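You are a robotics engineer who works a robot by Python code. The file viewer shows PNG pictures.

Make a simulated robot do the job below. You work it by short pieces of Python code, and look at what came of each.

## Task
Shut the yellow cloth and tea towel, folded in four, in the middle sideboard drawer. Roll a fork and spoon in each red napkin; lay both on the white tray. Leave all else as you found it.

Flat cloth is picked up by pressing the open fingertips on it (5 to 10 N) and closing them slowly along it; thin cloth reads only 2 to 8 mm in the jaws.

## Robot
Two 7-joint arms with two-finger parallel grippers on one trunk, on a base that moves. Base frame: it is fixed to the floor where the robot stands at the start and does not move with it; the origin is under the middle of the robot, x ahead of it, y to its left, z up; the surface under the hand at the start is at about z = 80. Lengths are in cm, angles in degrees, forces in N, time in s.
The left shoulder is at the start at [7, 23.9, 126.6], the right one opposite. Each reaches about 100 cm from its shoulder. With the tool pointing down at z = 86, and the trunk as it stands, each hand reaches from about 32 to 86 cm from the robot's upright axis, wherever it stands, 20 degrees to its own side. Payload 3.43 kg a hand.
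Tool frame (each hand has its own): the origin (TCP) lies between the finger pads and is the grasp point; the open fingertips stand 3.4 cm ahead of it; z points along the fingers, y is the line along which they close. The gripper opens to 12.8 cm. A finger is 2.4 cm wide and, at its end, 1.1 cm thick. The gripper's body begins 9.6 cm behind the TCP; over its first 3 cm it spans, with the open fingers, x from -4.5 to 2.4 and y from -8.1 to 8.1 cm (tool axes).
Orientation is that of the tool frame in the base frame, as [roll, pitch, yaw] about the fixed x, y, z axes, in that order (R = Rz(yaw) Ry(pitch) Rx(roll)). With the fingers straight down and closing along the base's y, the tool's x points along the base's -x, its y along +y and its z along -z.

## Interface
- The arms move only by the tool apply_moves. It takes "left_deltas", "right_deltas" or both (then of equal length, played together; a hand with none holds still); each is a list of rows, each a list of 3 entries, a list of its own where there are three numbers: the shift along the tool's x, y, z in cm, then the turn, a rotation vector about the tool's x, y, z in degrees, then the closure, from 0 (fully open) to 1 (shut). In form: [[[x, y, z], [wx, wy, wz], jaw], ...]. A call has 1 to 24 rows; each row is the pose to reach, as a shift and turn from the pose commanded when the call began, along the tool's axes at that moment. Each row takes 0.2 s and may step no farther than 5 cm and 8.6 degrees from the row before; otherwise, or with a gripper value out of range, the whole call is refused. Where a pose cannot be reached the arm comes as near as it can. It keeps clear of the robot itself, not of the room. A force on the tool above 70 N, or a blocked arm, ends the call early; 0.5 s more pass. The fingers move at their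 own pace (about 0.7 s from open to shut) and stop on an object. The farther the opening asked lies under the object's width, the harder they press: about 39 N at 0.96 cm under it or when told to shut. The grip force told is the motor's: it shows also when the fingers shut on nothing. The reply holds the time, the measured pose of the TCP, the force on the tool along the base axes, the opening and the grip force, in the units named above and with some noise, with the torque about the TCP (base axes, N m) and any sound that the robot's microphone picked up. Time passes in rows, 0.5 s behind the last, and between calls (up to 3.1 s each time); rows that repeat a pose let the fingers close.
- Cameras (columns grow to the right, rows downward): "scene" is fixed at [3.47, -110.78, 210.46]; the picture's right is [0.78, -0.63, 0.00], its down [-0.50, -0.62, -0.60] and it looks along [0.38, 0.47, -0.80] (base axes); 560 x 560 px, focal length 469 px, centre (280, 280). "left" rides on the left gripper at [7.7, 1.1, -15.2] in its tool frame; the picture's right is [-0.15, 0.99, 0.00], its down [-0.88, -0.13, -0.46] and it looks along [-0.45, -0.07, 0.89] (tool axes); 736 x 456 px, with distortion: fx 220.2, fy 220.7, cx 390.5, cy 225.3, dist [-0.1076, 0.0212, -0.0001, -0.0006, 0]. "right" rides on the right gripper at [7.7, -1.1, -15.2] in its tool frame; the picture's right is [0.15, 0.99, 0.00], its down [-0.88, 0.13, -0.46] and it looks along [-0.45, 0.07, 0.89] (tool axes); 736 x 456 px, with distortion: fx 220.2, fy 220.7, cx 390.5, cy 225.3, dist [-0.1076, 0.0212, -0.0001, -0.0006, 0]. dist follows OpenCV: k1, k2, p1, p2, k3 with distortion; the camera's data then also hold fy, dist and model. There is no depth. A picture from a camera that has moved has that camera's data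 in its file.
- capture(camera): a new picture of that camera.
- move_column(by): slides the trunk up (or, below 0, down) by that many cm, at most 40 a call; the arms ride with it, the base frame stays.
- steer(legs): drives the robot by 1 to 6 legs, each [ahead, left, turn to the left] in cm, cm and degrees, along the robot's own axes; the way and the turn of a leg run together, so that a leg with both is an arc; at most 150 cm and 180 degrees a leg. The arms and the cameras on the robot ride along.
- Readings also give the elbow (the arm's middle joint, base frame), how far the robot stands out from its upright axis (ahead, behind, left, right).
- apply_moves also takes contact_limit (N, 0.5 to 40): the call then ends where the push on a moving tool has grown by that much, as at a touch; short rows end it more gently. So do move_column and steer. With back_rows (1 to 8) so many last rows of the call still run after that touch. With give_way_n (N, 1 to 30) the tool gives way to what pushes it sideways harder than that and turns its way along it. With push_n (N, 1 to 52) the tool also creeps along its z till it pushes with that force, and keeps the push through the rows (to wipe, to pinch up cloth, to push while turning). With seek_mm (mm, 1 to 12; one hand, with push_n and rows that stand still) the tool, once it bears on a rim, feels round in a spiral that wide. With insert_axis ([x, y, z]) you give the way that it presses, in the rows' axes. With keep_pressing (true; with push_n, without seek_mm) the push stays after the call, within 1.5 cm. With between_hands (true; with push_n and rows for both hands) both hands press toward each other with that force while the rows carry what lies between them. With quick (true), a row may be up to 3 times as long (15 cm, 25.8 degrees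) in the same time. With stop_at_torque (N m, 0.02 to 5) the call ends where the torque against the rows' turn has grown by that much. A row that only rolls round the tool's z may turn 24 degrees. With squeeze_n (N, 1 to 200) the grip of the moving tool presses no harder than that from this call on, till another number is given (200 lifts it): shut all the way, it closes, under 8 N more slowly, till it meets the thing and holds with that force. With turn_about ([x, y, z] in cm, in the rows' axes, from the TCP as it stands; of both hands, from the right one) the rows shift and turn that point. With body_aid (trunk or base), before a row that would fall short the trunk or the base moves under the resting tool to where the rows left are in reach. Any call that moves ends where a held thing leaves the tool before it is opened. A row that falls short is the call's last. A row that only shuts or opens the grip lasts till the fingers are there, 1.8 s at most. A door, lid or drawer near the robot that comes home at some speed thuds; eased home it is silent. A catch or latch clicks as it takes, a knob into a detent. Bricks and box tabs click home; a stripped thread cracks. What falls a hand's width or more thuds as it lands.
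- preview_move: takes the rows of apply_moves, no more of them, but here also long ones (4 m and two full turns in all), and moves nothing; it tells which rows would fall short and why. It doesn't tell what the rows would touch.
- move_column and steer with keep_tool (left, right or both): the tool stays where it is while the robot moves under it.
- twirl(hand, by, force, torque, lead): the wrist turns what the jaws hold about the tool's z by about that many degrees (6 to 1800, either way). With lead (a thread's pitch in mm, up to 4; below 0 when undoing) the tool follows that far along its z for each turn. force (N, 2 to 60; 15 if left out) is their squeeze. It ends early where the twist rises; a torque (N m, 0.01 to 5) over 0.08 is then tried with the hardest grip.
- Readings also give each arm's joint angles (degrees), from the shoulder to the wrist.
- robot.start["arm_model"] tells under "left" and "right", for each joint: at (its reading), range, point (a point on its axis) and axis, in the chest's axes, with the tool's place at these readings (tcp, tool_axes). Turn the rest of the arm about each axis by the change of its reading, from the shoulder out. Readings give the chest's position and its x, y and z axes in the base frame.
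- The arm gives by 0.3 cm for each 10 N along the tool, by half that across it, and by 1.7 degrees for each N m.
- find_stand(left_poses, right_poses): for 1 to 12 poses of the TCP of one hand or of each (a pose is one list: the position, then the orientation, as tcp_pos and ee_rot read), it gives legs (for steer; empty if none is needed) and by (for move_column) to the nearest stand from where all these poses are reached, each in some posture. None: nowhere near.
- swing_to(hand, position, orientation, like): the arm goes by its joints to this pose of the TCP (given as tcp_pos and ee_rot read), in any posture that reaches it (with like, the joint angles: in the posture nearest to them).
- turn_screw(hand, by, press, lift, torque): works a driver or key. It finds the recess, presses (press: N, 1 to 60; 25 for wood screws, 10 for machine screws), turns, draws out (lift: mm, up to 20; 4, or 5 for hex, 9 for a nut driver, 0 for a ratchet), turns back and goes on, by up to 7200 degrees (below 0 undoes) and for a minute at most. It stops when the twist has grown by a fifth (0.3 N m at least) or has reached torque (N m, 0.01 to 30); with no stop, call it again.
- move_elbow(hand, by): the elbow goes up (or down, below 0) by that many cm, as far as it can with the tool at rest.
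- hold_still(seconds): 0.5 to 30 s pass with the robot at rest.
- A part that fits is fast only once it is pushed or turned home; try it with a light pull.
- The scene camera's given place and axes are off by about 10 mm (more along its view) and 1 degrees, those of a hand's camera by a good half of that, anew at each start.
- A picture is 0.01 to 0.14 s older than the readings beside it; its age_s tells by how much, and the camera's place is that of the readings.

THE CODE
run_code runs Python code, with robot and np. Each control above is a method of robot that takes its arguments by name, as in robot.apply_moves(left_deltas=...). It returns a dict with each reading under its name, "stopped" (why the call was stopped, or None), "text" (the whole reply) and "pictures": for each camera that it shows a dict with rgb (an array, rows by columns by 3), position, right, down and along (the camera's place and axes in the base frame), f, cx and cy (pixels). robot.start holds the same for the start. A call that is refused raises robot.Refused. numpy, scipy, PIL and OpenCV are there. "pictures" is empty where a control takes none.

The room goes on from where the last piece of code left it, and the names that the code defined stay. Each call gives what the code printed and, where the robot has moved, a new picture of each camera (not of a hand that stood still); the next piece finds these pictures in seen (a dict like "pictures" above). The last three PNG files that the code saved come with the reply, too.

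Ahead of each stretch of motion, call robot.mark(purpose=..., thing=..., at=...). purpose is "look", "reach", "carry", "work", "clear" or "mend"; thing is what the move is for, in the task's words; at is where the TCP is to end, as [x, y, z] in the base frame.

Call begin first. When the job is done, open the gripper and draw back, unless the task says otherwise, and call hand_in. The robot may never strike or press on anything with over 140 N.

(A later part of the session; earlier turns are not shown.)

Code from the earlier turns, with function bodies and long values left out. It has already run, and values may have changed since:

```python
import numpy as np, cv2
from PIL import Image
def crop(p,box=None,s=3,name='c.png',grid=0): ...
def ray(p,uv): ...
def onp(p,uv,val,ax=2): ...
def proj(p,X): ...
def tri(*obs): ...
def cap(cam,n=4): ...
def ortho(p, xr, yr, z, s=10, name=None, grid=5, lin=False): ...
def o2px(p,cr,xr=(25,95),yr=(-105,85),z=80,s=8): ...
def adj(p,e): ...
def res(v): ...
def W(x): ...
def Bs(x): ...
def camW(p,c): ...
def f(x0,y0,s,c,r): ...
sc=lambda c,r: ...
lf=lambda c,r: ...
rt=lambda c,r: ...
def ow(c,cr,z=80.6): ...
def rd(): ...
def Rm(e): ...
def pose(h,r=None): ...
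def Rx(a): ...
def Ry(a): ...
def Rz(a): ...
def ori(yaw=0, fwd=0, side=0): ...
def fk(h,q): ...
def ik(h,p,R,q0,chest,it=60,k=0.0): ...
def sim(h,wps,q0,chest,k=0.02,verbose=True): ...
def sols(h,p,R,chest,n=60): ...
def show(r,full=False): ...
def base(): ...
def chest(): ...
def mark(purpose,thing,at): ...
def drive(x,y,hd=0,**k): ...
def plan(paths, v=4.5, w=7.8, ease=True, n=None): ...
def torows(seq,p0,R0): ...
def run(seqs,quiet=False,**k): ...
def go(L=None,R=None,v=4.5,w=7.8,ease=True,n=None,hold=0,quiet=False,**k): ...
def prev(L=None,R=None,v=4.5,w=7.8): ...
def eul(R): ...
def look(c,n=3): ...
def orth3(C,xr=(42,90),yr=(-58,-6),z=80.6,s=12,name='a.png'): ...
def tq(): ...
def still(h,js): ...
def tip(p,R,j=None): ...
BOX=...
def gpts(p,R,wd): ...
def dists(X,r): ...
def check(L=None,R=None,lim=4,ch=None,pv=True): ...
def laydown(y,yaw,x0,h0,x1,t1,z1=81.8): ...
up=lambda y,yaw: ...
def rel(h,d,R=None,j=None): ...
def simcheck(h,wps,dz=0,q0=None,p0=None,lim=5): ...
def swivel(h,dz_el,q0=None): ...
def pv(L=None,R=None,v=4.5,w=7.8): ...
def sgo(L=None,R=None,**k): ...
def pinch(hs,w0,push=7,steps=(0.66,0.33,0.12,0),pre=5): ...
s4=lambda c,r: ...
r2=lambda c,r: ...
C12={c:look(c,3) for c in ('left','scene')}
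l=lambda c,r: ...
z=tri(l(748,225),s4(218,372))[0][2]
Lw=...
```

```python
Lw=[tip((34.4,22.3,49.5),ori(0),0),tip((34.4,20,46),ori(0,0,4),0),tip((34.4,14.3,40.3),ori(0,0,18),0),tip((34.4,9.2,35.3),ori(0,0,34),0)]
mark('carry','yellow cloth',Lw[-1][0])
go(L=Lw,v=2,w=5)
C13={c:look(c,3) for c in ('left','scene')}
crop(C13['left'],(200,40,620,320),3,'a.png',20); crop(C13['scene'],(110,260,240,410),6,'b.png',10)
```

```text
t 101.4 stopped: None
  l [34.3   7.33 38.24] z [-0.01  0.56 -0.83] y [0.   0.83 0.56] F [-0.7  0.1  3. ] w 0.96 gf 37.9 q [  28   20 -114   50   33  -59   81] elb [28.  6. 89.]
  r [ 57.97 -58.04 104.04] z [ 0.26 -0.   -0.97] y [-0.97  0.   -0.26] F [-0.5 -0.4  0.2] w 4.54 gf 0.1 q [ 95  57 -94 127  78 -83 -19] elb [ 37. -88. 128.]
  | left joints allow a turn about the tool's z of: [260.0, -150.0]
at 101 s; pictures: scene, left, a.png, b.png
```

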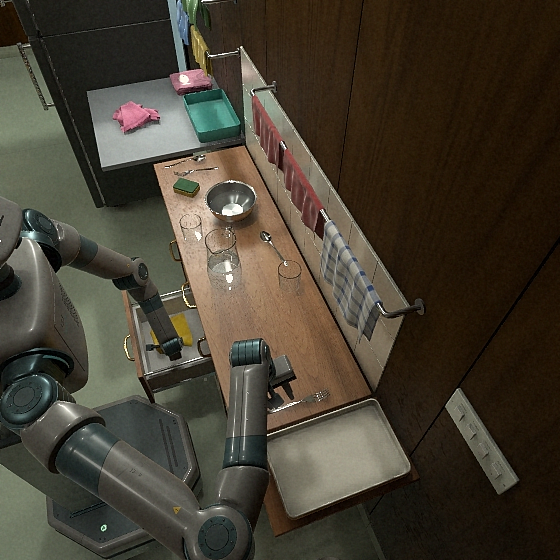

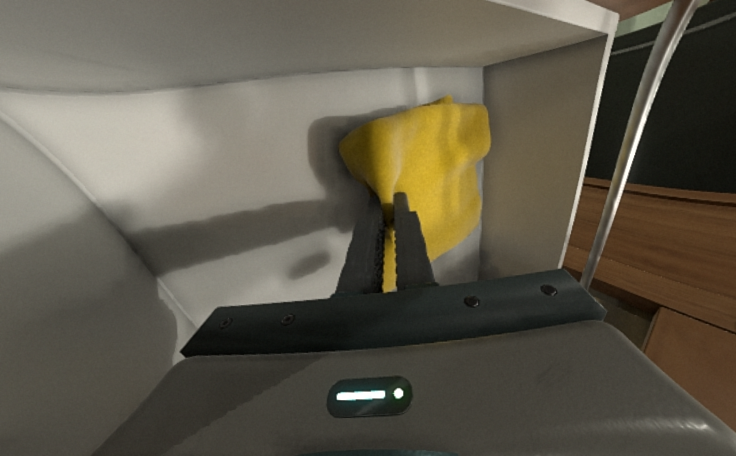

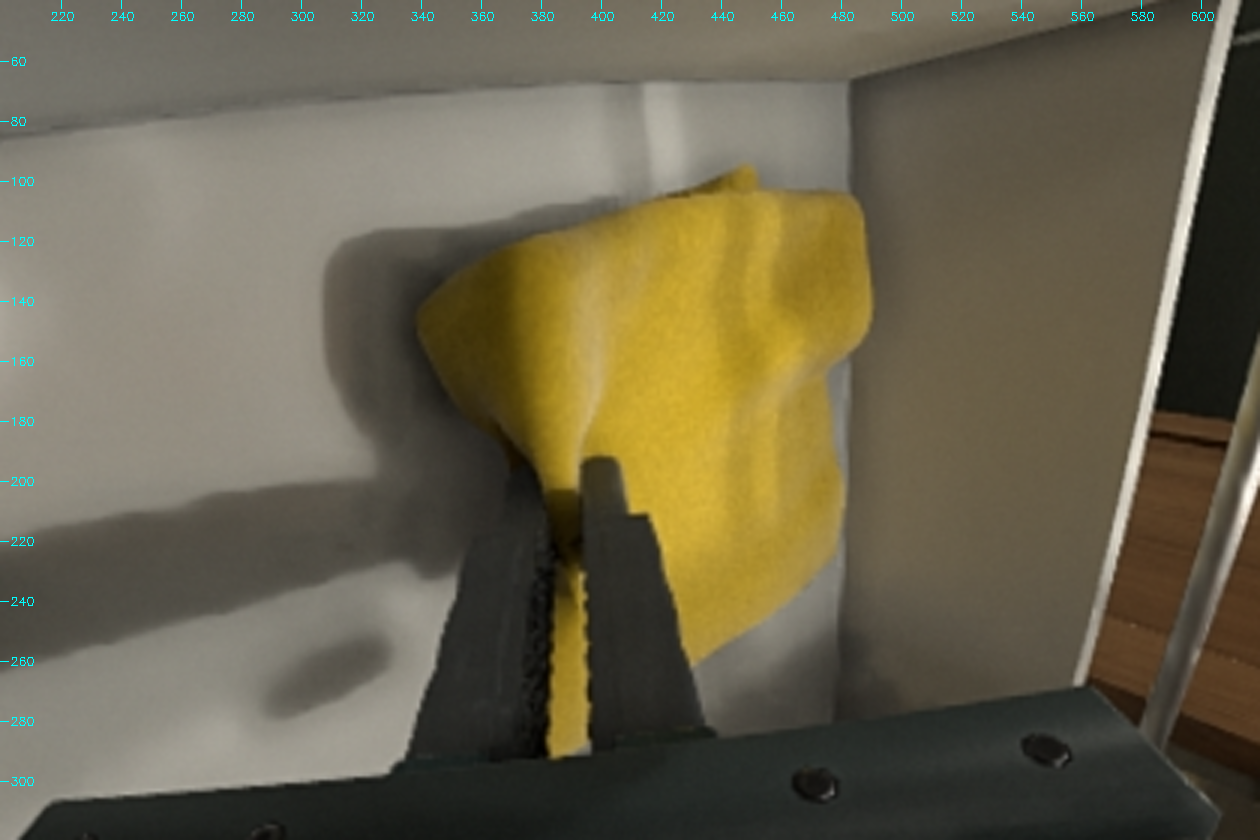

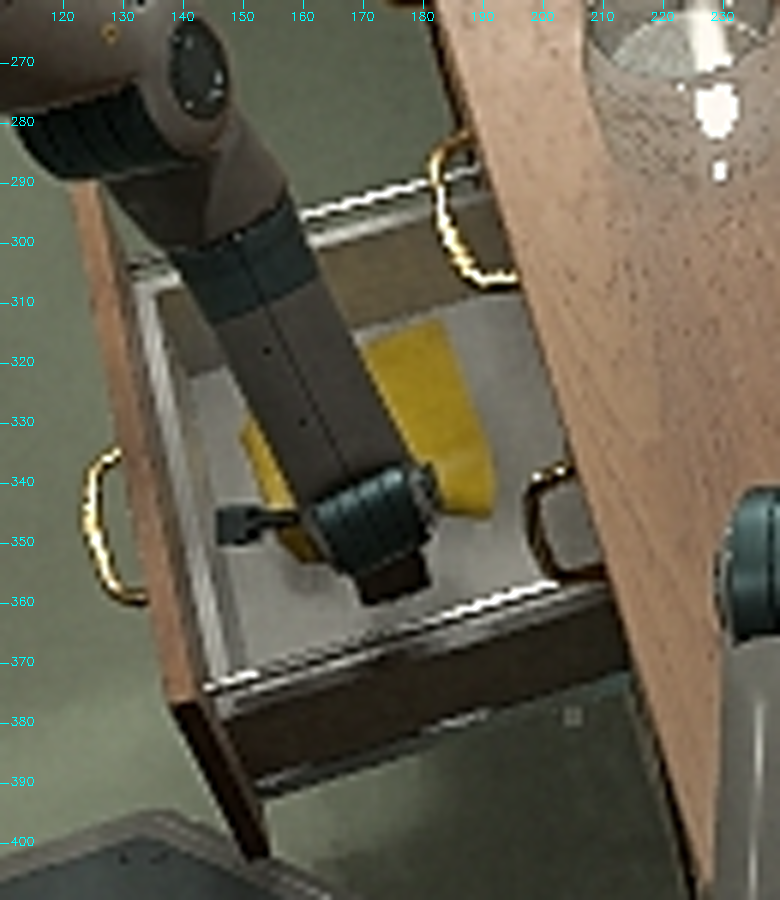

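```python
a=ortho(C13['left'],(20,48),(-2,28),34.2,28); b=ortho(C13['scene'],(20,48),(-2,28),34.2,28)
Image.fromarray(np.hstack([a,b])).save('a.png')
im=C13['left']['rgb'][80:290,320:510].astype(float); im=np.clip((im-40)*1.6,0,255).astype(np.uint8); crop(im,None,6,'b.png')
print(C13['left']['position'])
```

```text
[26.7  -0.1  51.69]
at 101 s; pictures: a.png, b.png
```

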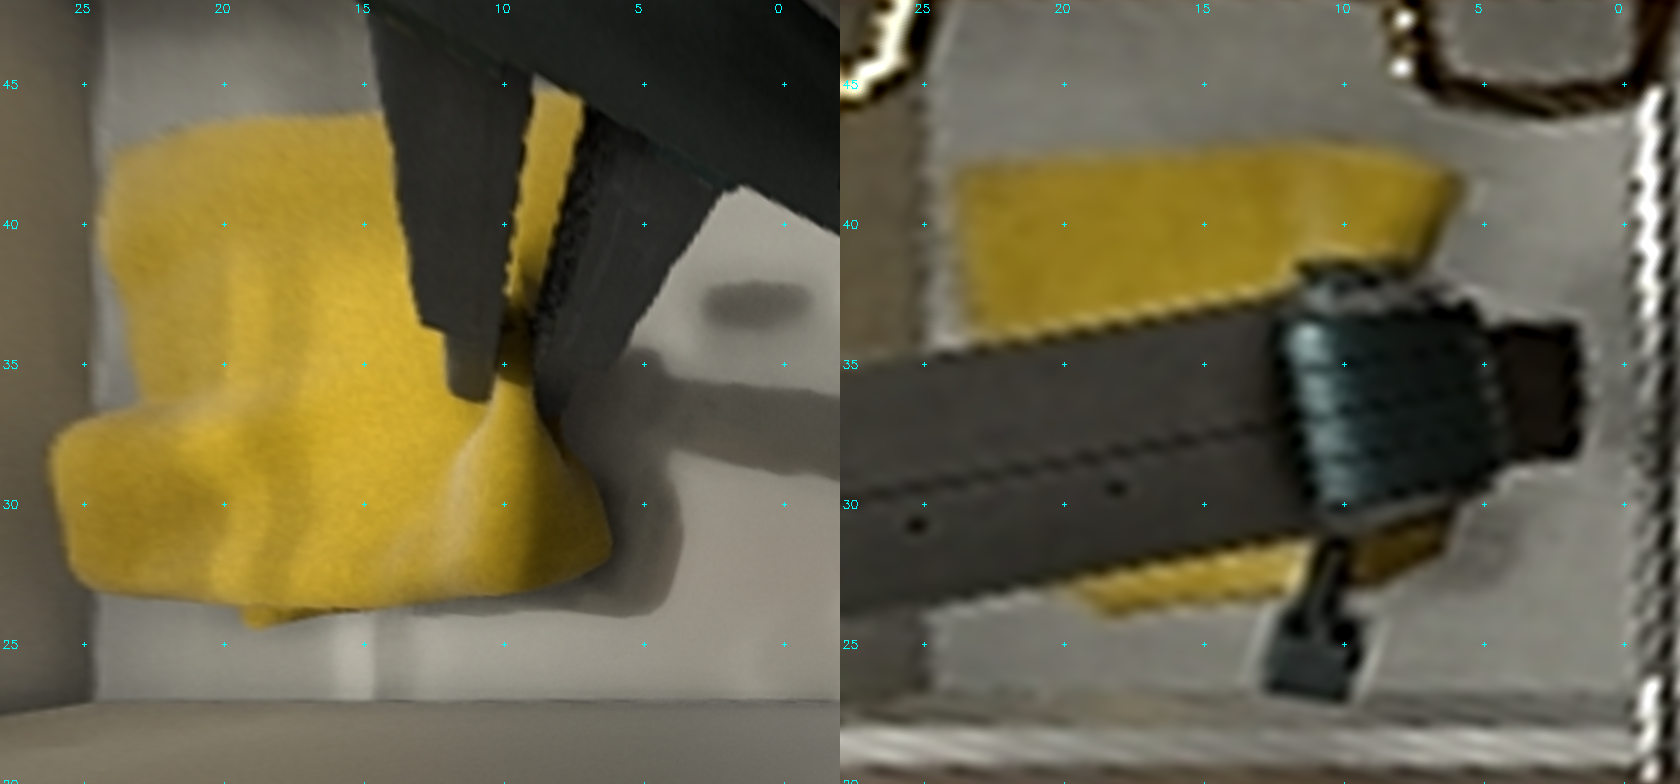

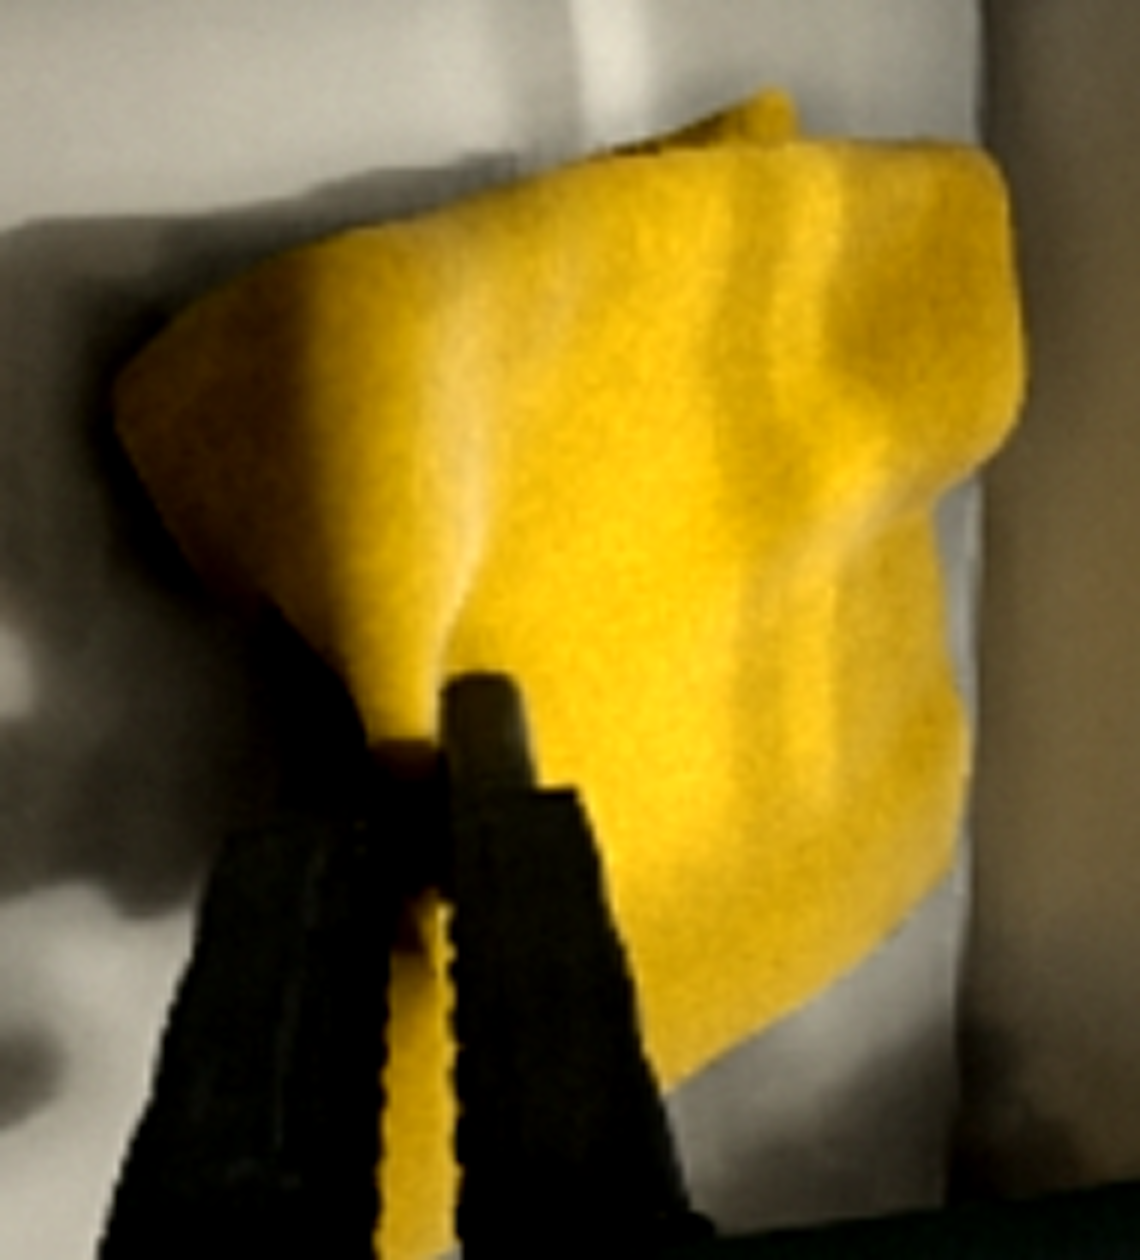

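```python
Lw=[tip((34.4,9.3,39),ori(0,0,27),0),tip((34.4,6.8,37.6),ori(0,0,21),0),tip((34.4,5.2,35.4),ori(0,0,17),0)]
check(Lw)
mark('work','yellow cloth',Lw[-1][0])
go(L=Lw,v=1.5,w=4)
C14={c:look(c,3) for c in ('left','scene')}
a=ortho(C14['left'],(20,48),(-2,28),34.2,28); b=ortho(C14['scene'],(20,48),(-2,28),34.2,28)
Image.fromarray(np.hstack([a,b])).save('a.png')
```

```text
left ikerr 0.0 q [  30.   28. -112.   61.   33.  -47.   80.] elb [29. 11. 92.] {'dfront': (2.0, '7/7'), 'dR': (1.4, '7/7'), 'dfloor': (1.6, '7/7')}
4 rows: every row is in reach
t 103.5 stopped: None
  l [34.4   4.24 38.57] z [ 0.    0.3  -0.95] y [0.   0.95 0.3 ] F [ 0.4 -0.3  2. ] w 0.93 gf 37.1 q [  30   28 -112   61   32  -47   80] elb [28. 11. 92.]
  r [ 57.99 -58.01 104.05] z [ 0.26 -0.   -0.97] y [-0.97 -0.   -0.26] F [-0.7 -0.4  0.2] w 4.54 gf 0.1 q [ 95  57 -94 127  77 -83 -19] elb [ 37. -88. 128.]
  | left joints allow a turn about the tool's z of: [270.0, -180.0]
at 104 s; pictures: scene, left, a.png
```

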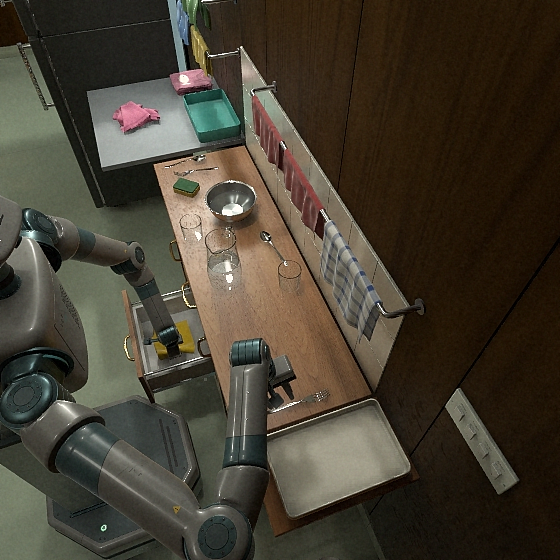

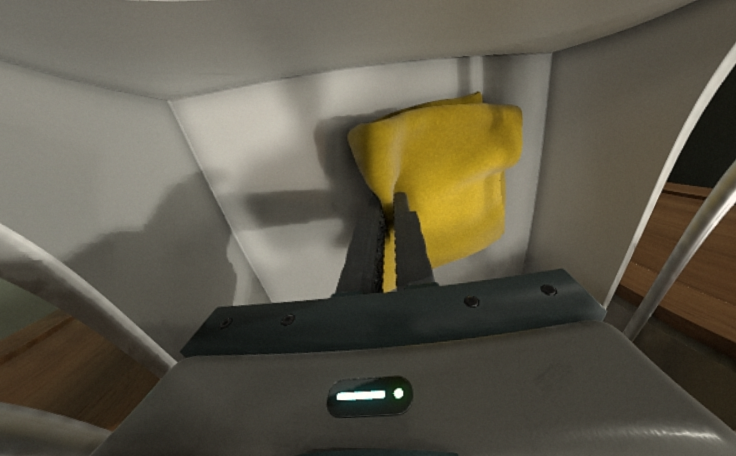

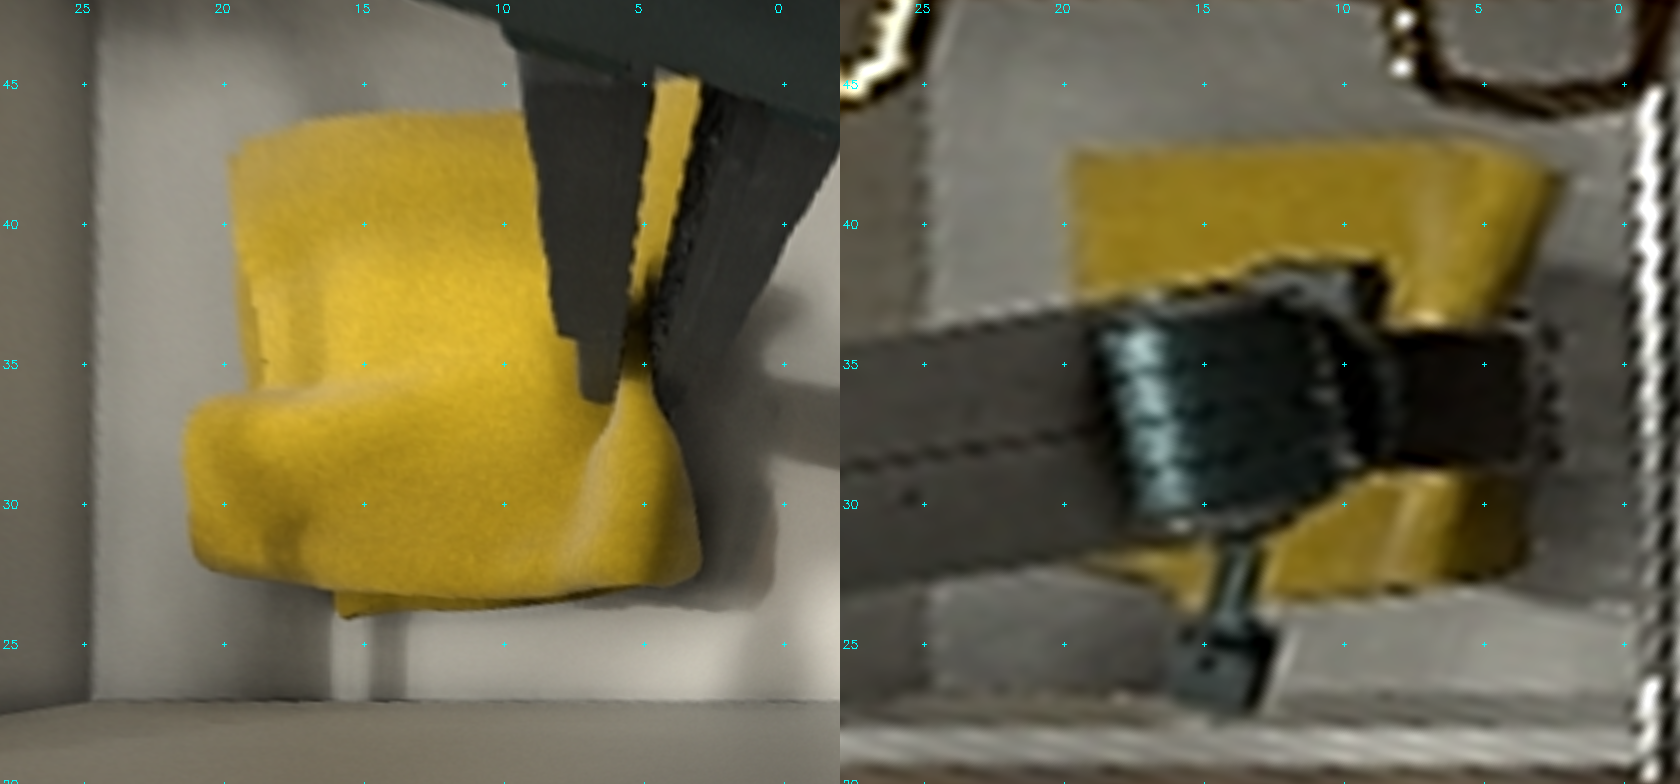

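```python
mark('clear','yellow cloth',(34.4,8,56))
go(L=[rel('left',(0,0,0.5),None,3.2)],n=2,quiet=True)
go(L=[tip((34.4,4.6,40.5),ori(0,0,12),3.5),((34.4,7,56),ori(0),4)],v=3)
C15={c:look(c,3) for c in ('left','scene')}
a=ortho(C15['left'],(20,48),(-4,26),34.4,28); b=ortho(C15['scene'],(20,48),(-4,26),34.4,28)
Image.fromarray(np.hstack([a,b])).save('a.png')
```

```text
t 107.0 stopped: None
  l [34.48  7.21 56.  ] z [-0. -0. -1.] y [-0.  1. -0.] F [-0.1 -0.8  0.8] w 4.03 gf 0.0 q [  44   56 -113  101   36  -43   75] elb [ 27.  27. 106.]
  r [ 58.   -57.94 104.05] z [ 0.26 -0.   -0.97] y [-0.97 -0.   -0.26] F [-0.7 -0.4  0.6] w 4.54 gf 0.0 q [ 95  57 -94 127  78 -83 -19] elb [ 37. -88. 128.]
  | left joints allow a turn about the tool's z of: [270.0, -200.0]
at 107 s; pictures: scene, left, a.png
```

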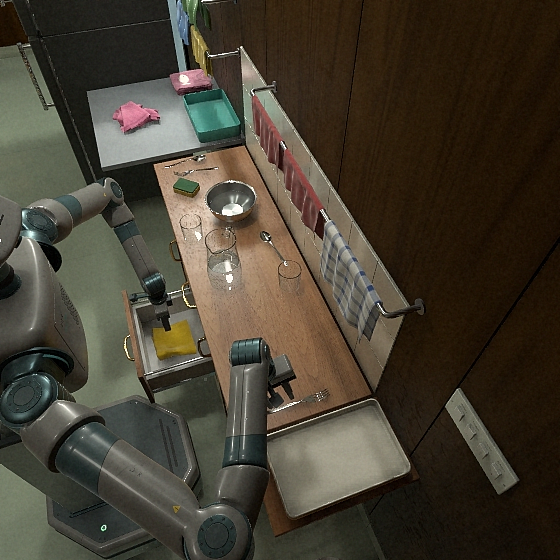

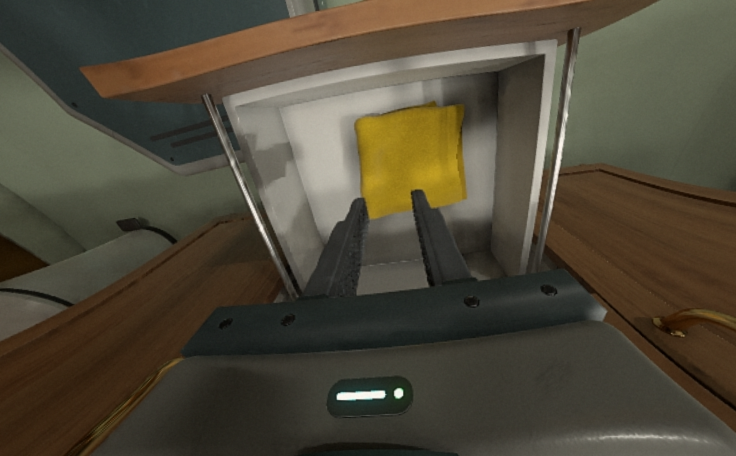

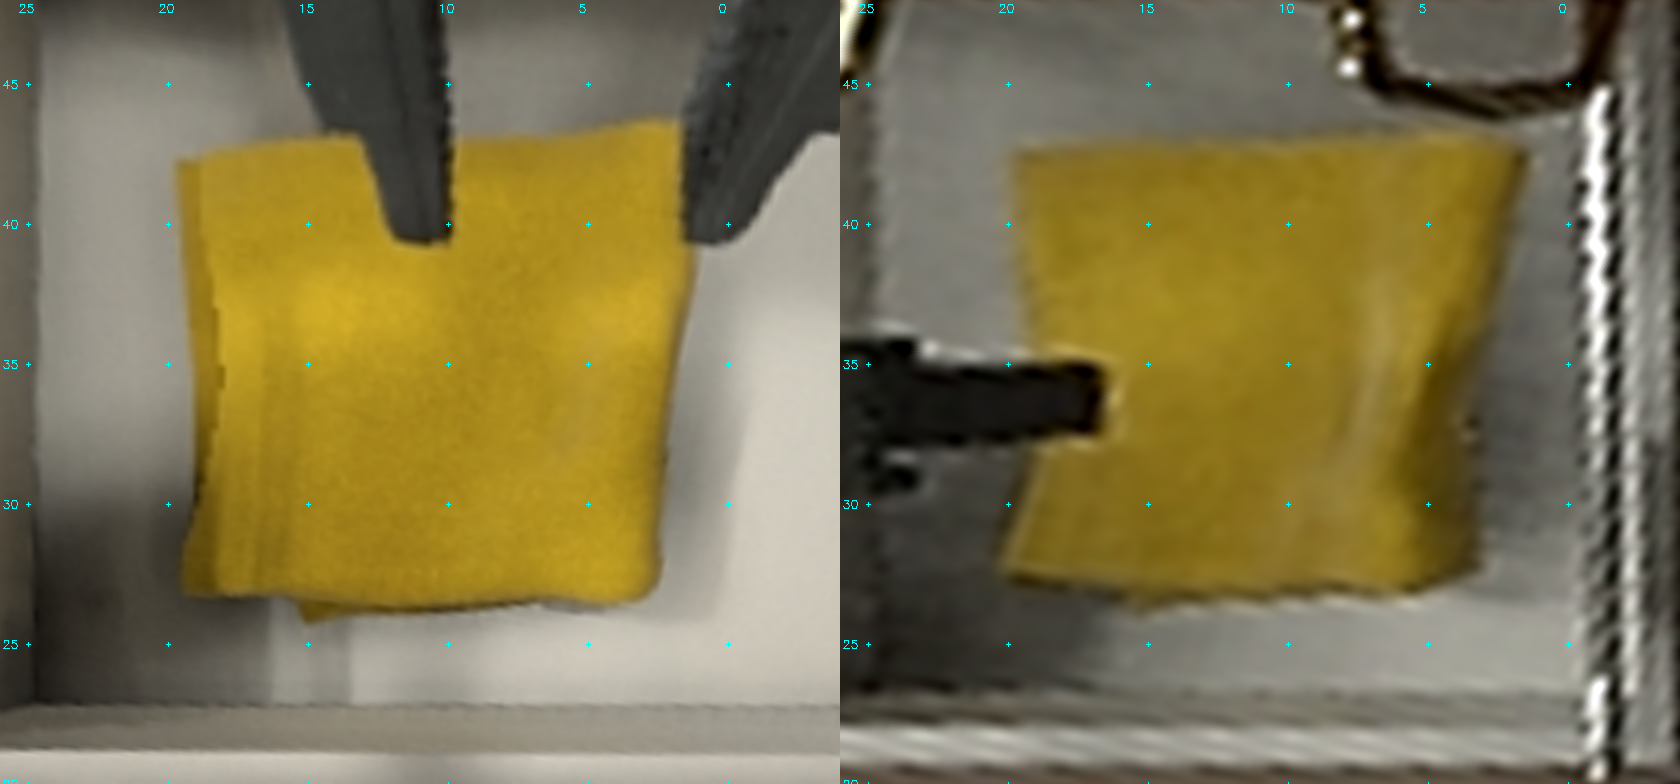

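```python
Lw=[((34.6,13,50),ori(-55),4.5),tip((34.7,17.5,37.5),ori(-90),4.5)]
check(Lw); check(Lw+[tip((34.7,17.5,33.9),ori(-90),4.5)],pv=False)
```

```text
left ikerr 0.3 q [  44.   35. -147.   57.   31.   -3.   12.] elb [33. 17. 98.] {'tophandle': (-0.4, '10/24'), 'top': (2.6, '16/24')}
13 rows: every row is in reach
left ikerr 2.9 q [  38.   30. -147.   43.   11.    4.   36.] elb [31. 13. 94.] {'tophandle': (-0.3, '10/26'), 'top': (2.6, '16/26'), 'dfloor': (0.4, '26/26'), 'dL': (2.2, '26/26')}
at 107 s; pictures: scene
```

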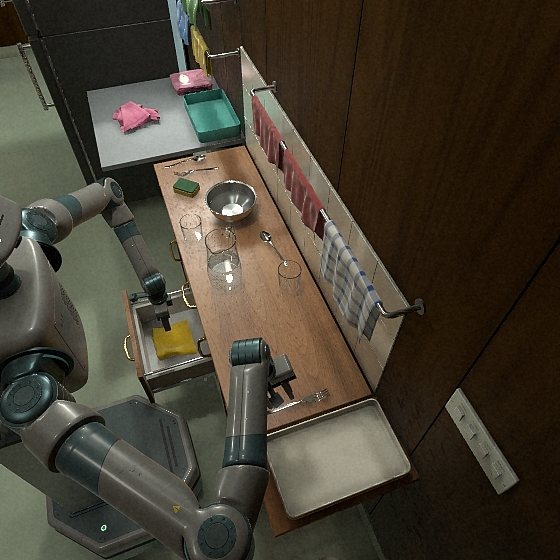

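```python
Lw=[((32.6,11,49),ori(-25),4.5),((32.8,15,44.5),ori(-65),4.5),tip((34.3,17.5,37.3),ori(-90),4.5)]
check(Lw)
Bw=[tip((34.3,17.5,33.9),ori(-90),4.5),tip((34.3,14,42),ori(-90,0,12),0),tip((34.3,6,47),ori(-90,0,25),0),tip((34.3,1,46),ori(-90,0,25),0),tip((34.3,8,43),ori(-90,0,15),0),tip((34.3,13,35),ori(-90),0)]
check(Lw+Bw)
```

```text
left ikerr 0.4 q [  44.   35. -147.   57.   24.   -3.   19.] elb [33. 17. 98.] {'tophandle': (2.9, '2/24'), 'dfront': (2.7, '18/24'), 'dfloor': (3.8, '24/24')}
13 rows: every row is in reach
left ikerr 3.0 q [  41.   31. -145.   54.   37.   -6.    6.] elb [32. 14. 96.] {'tophandle': (2.2, '34/47'), 'dfront': (2.6, '17/47'), 'top': (3.9, '22/47'), 'dfloor': (0.5, '25/47'), 'dL': (2.4, '25/47'), 'dinner': (3.8, '25/47')}
23 rows: every row is in reach
at 107 s; pictures: scene
```

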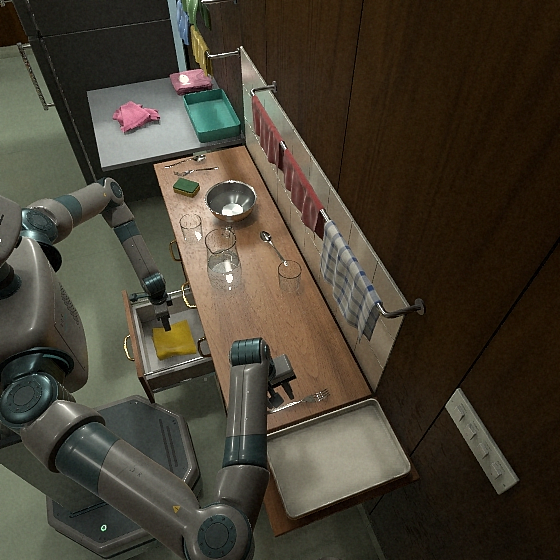

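```python
mark('mend','yellow cloth',Lw[-1][0])
go(L=Lw,v=3.5)
C16={c:look(c,4) for c in ('left','scene')}
a=ortho(C16['left'],(20,48),(-4,26),34.0,28)
Image.fromarray(a).save('a.png'); crop(C16['left'],(260,120,530,300),5,'b.png')
```

```text
t 110.1 stopped: None
  l [34.35 17.5  40.69] z [ 0.01 -0.   -1.  ] y [ 1.   -0.    0.01] F [0.1 0.  0.7] w 4.32 gf 0.1 q [  41   38 -140   57   45   -6   -9] elb [31. 18. 98.]
  r [ 57.98 -57.94 104.07] z [ 0.26 -0.   -0.97] y [-0.97 -0.   -0.26] F [-0.4 -0.4  0.2] w 4.54 gf 0.0 q [ 95  57 -94 127  77 -83 -19] elb [ 37. -88. 128.]
  | left joints allow a turn about the tool's z of: [200.0, -360.0]
at 110 s; pictures: scene, left, a.png, b.png
```

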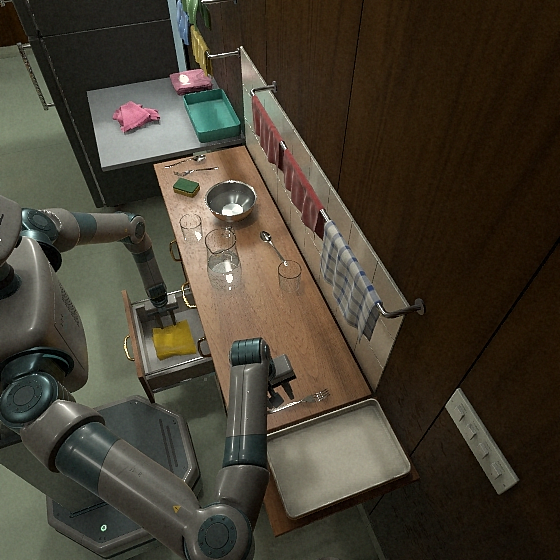

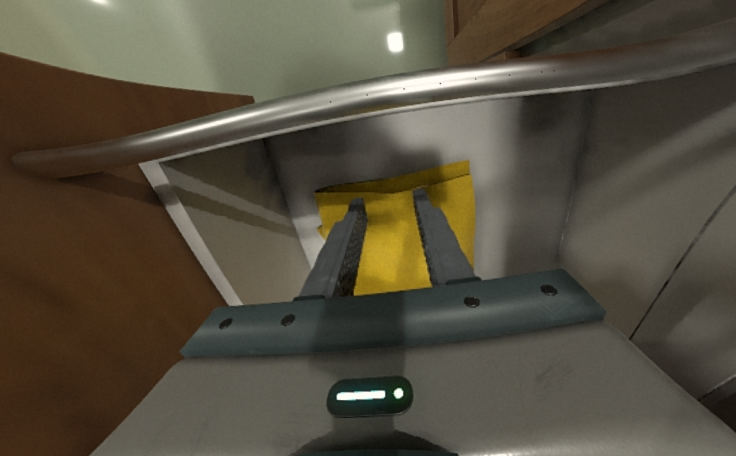

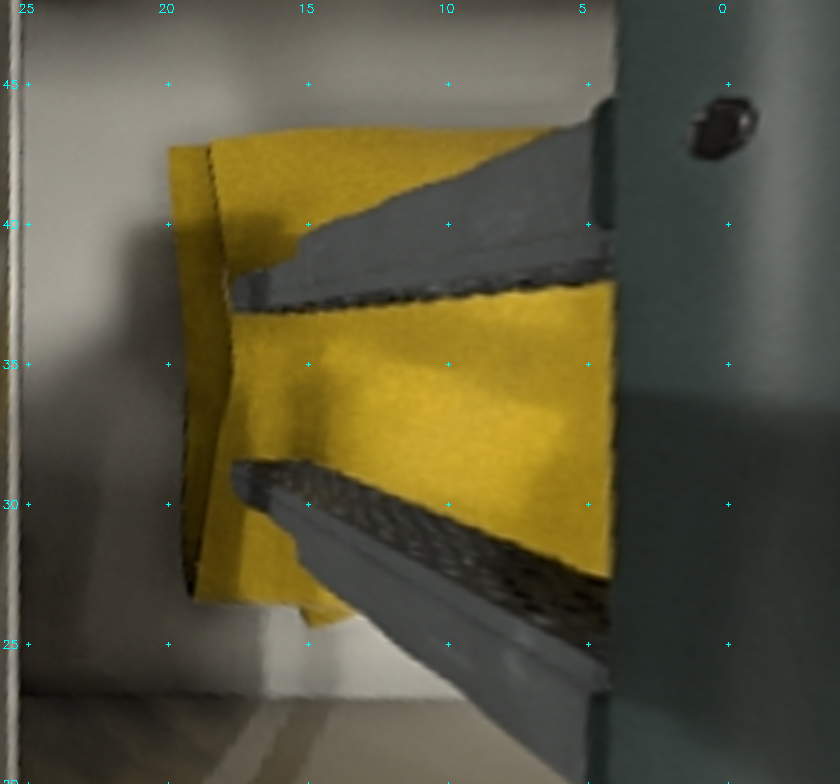

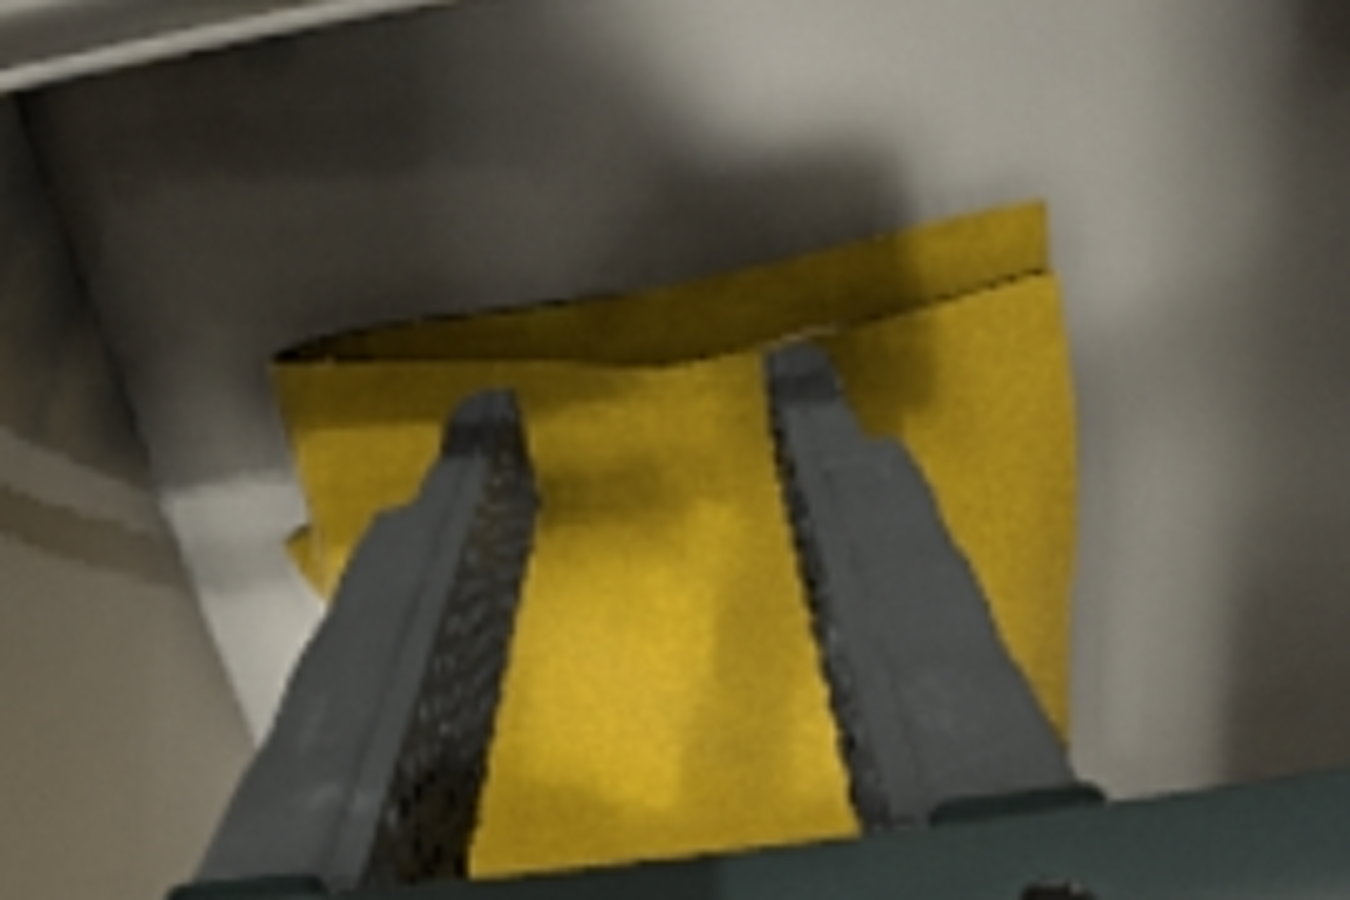

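```python
mark('mend','yellow cloth',(34.3,17.6,37.2))
go(L=[tip((34.3,17.6,34.3),ori(-90),4.3)],v=2.5,quiet=True)
r=pinch(['left'],4.3,push=6,steps=(0.6,0.25,0),pre=6)
C17={c:look(c,3) for c in ('left',)}
crop(C17['left'],(260,100,530,300),5,'b.png')
```

```text
t 117.0 stopped: None
  l [34.3  17.66 38.21] z [-0. -0. -1.] y [ 1.  0. -0.] F [-1.  -1.2  6.4] w 0.9 gf 38.6 q [ 18  40 -82  47  69 -25 -75] elb [21. 18. 93.]
  r [ 57.97 -57.98 104.06] z [ 0.26 -0.   -0.97] y [-0.97 -0.   -0.26] F [-0.6 -0.4  0.3] w 4.54 gf 0.1 q [ 95  57 -94 127  77 -83 -19] elb [ 37. -88. 128.]
  | left joints allow a turn about the tool's z of: [100.0, -360.0]
at 117 s; pictures: scene, left, b.png
```

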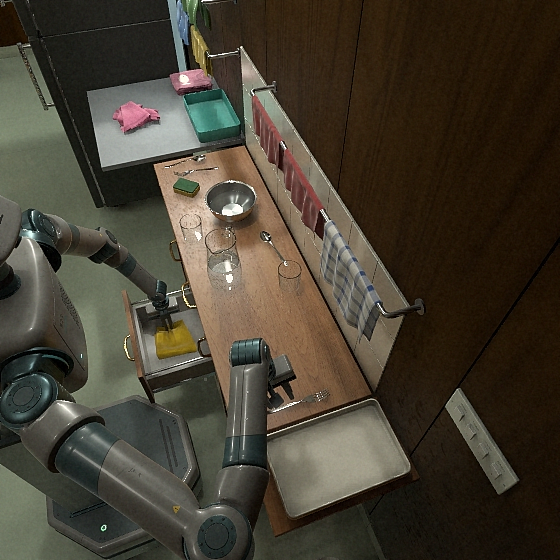

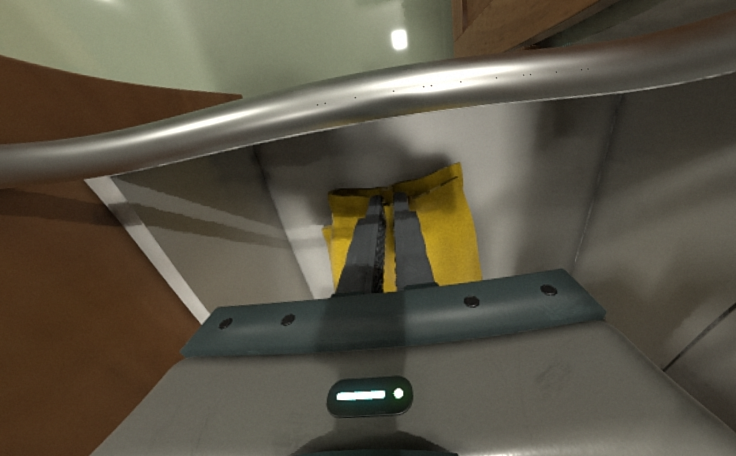

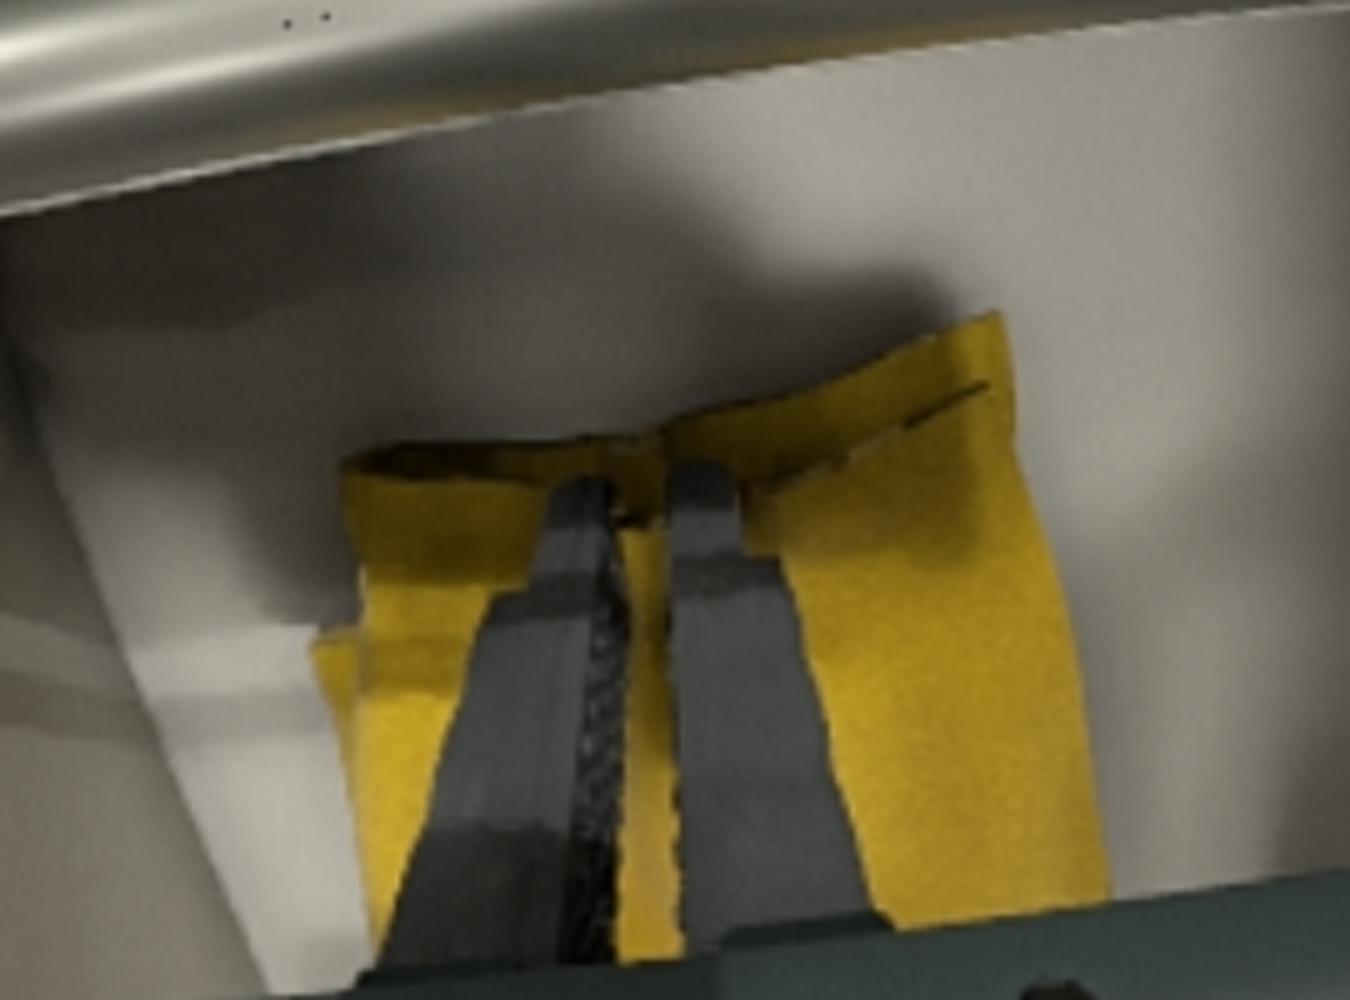

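```python
Lw=[tip((34.0,16,39),ori(-90,0,5),0),tip((33.8,11,44),ori(-90,0,15),0),tip((33.8,4.5,46),ori(-90,0,24),0)]
check(Lw)
mark('mend','yellow cloth',Lw[-1][0])
go(L=Lw,v=2,w=5)
C18={c:look(c,3) for c in ('left','scene')}
a=ortho(C18['left'],(20,48),(-4,26),34.8,28); b=ortho(C18['scene'],(20,48),(-4,26),34.8,28)
Image.fromarray(np.hstack([a,b])).save('a.png');crop(C18['left'],(260,80,530,300),4,'b.png')
```

```text
left ikerr 0.0 q [ 18.  37. -82.  87.  18. -78. -21.] elb [21. 17. 92.] {'tophandle': (3.1, '10/11'), 'dfloor': (2.2, '1/11'), 'dfront': (4.0, '5/11')}
6 rows: every row is in reach
t 119.7 stopped: None
  l [33.77  2.97 49.02] z [ 0.    0.41 -0.91] y [ 1.   -0.01 -0.  ] F [-0.3 -0.1 -0.2] w 0.9 gf 38.9 q [ 17  37 -81  87  17 -78 -21] elb [21. 17. 92.]
  r [ 57.99 -57.98 104.05] z [ 0.26 -0.   -0.97] y [-0.97 -0.   -0.26] F [-0.4 -0.6  0. ] w 4.54 gf 0.0 q [ 95  57 -94 127  77 -83 -19] elb [ 37. -88. 128.]
  | left joints allow a turn about the tool's z of: [190.0, -260.0]
at 120 s; pictures: scene, left, a.png, b.png
```

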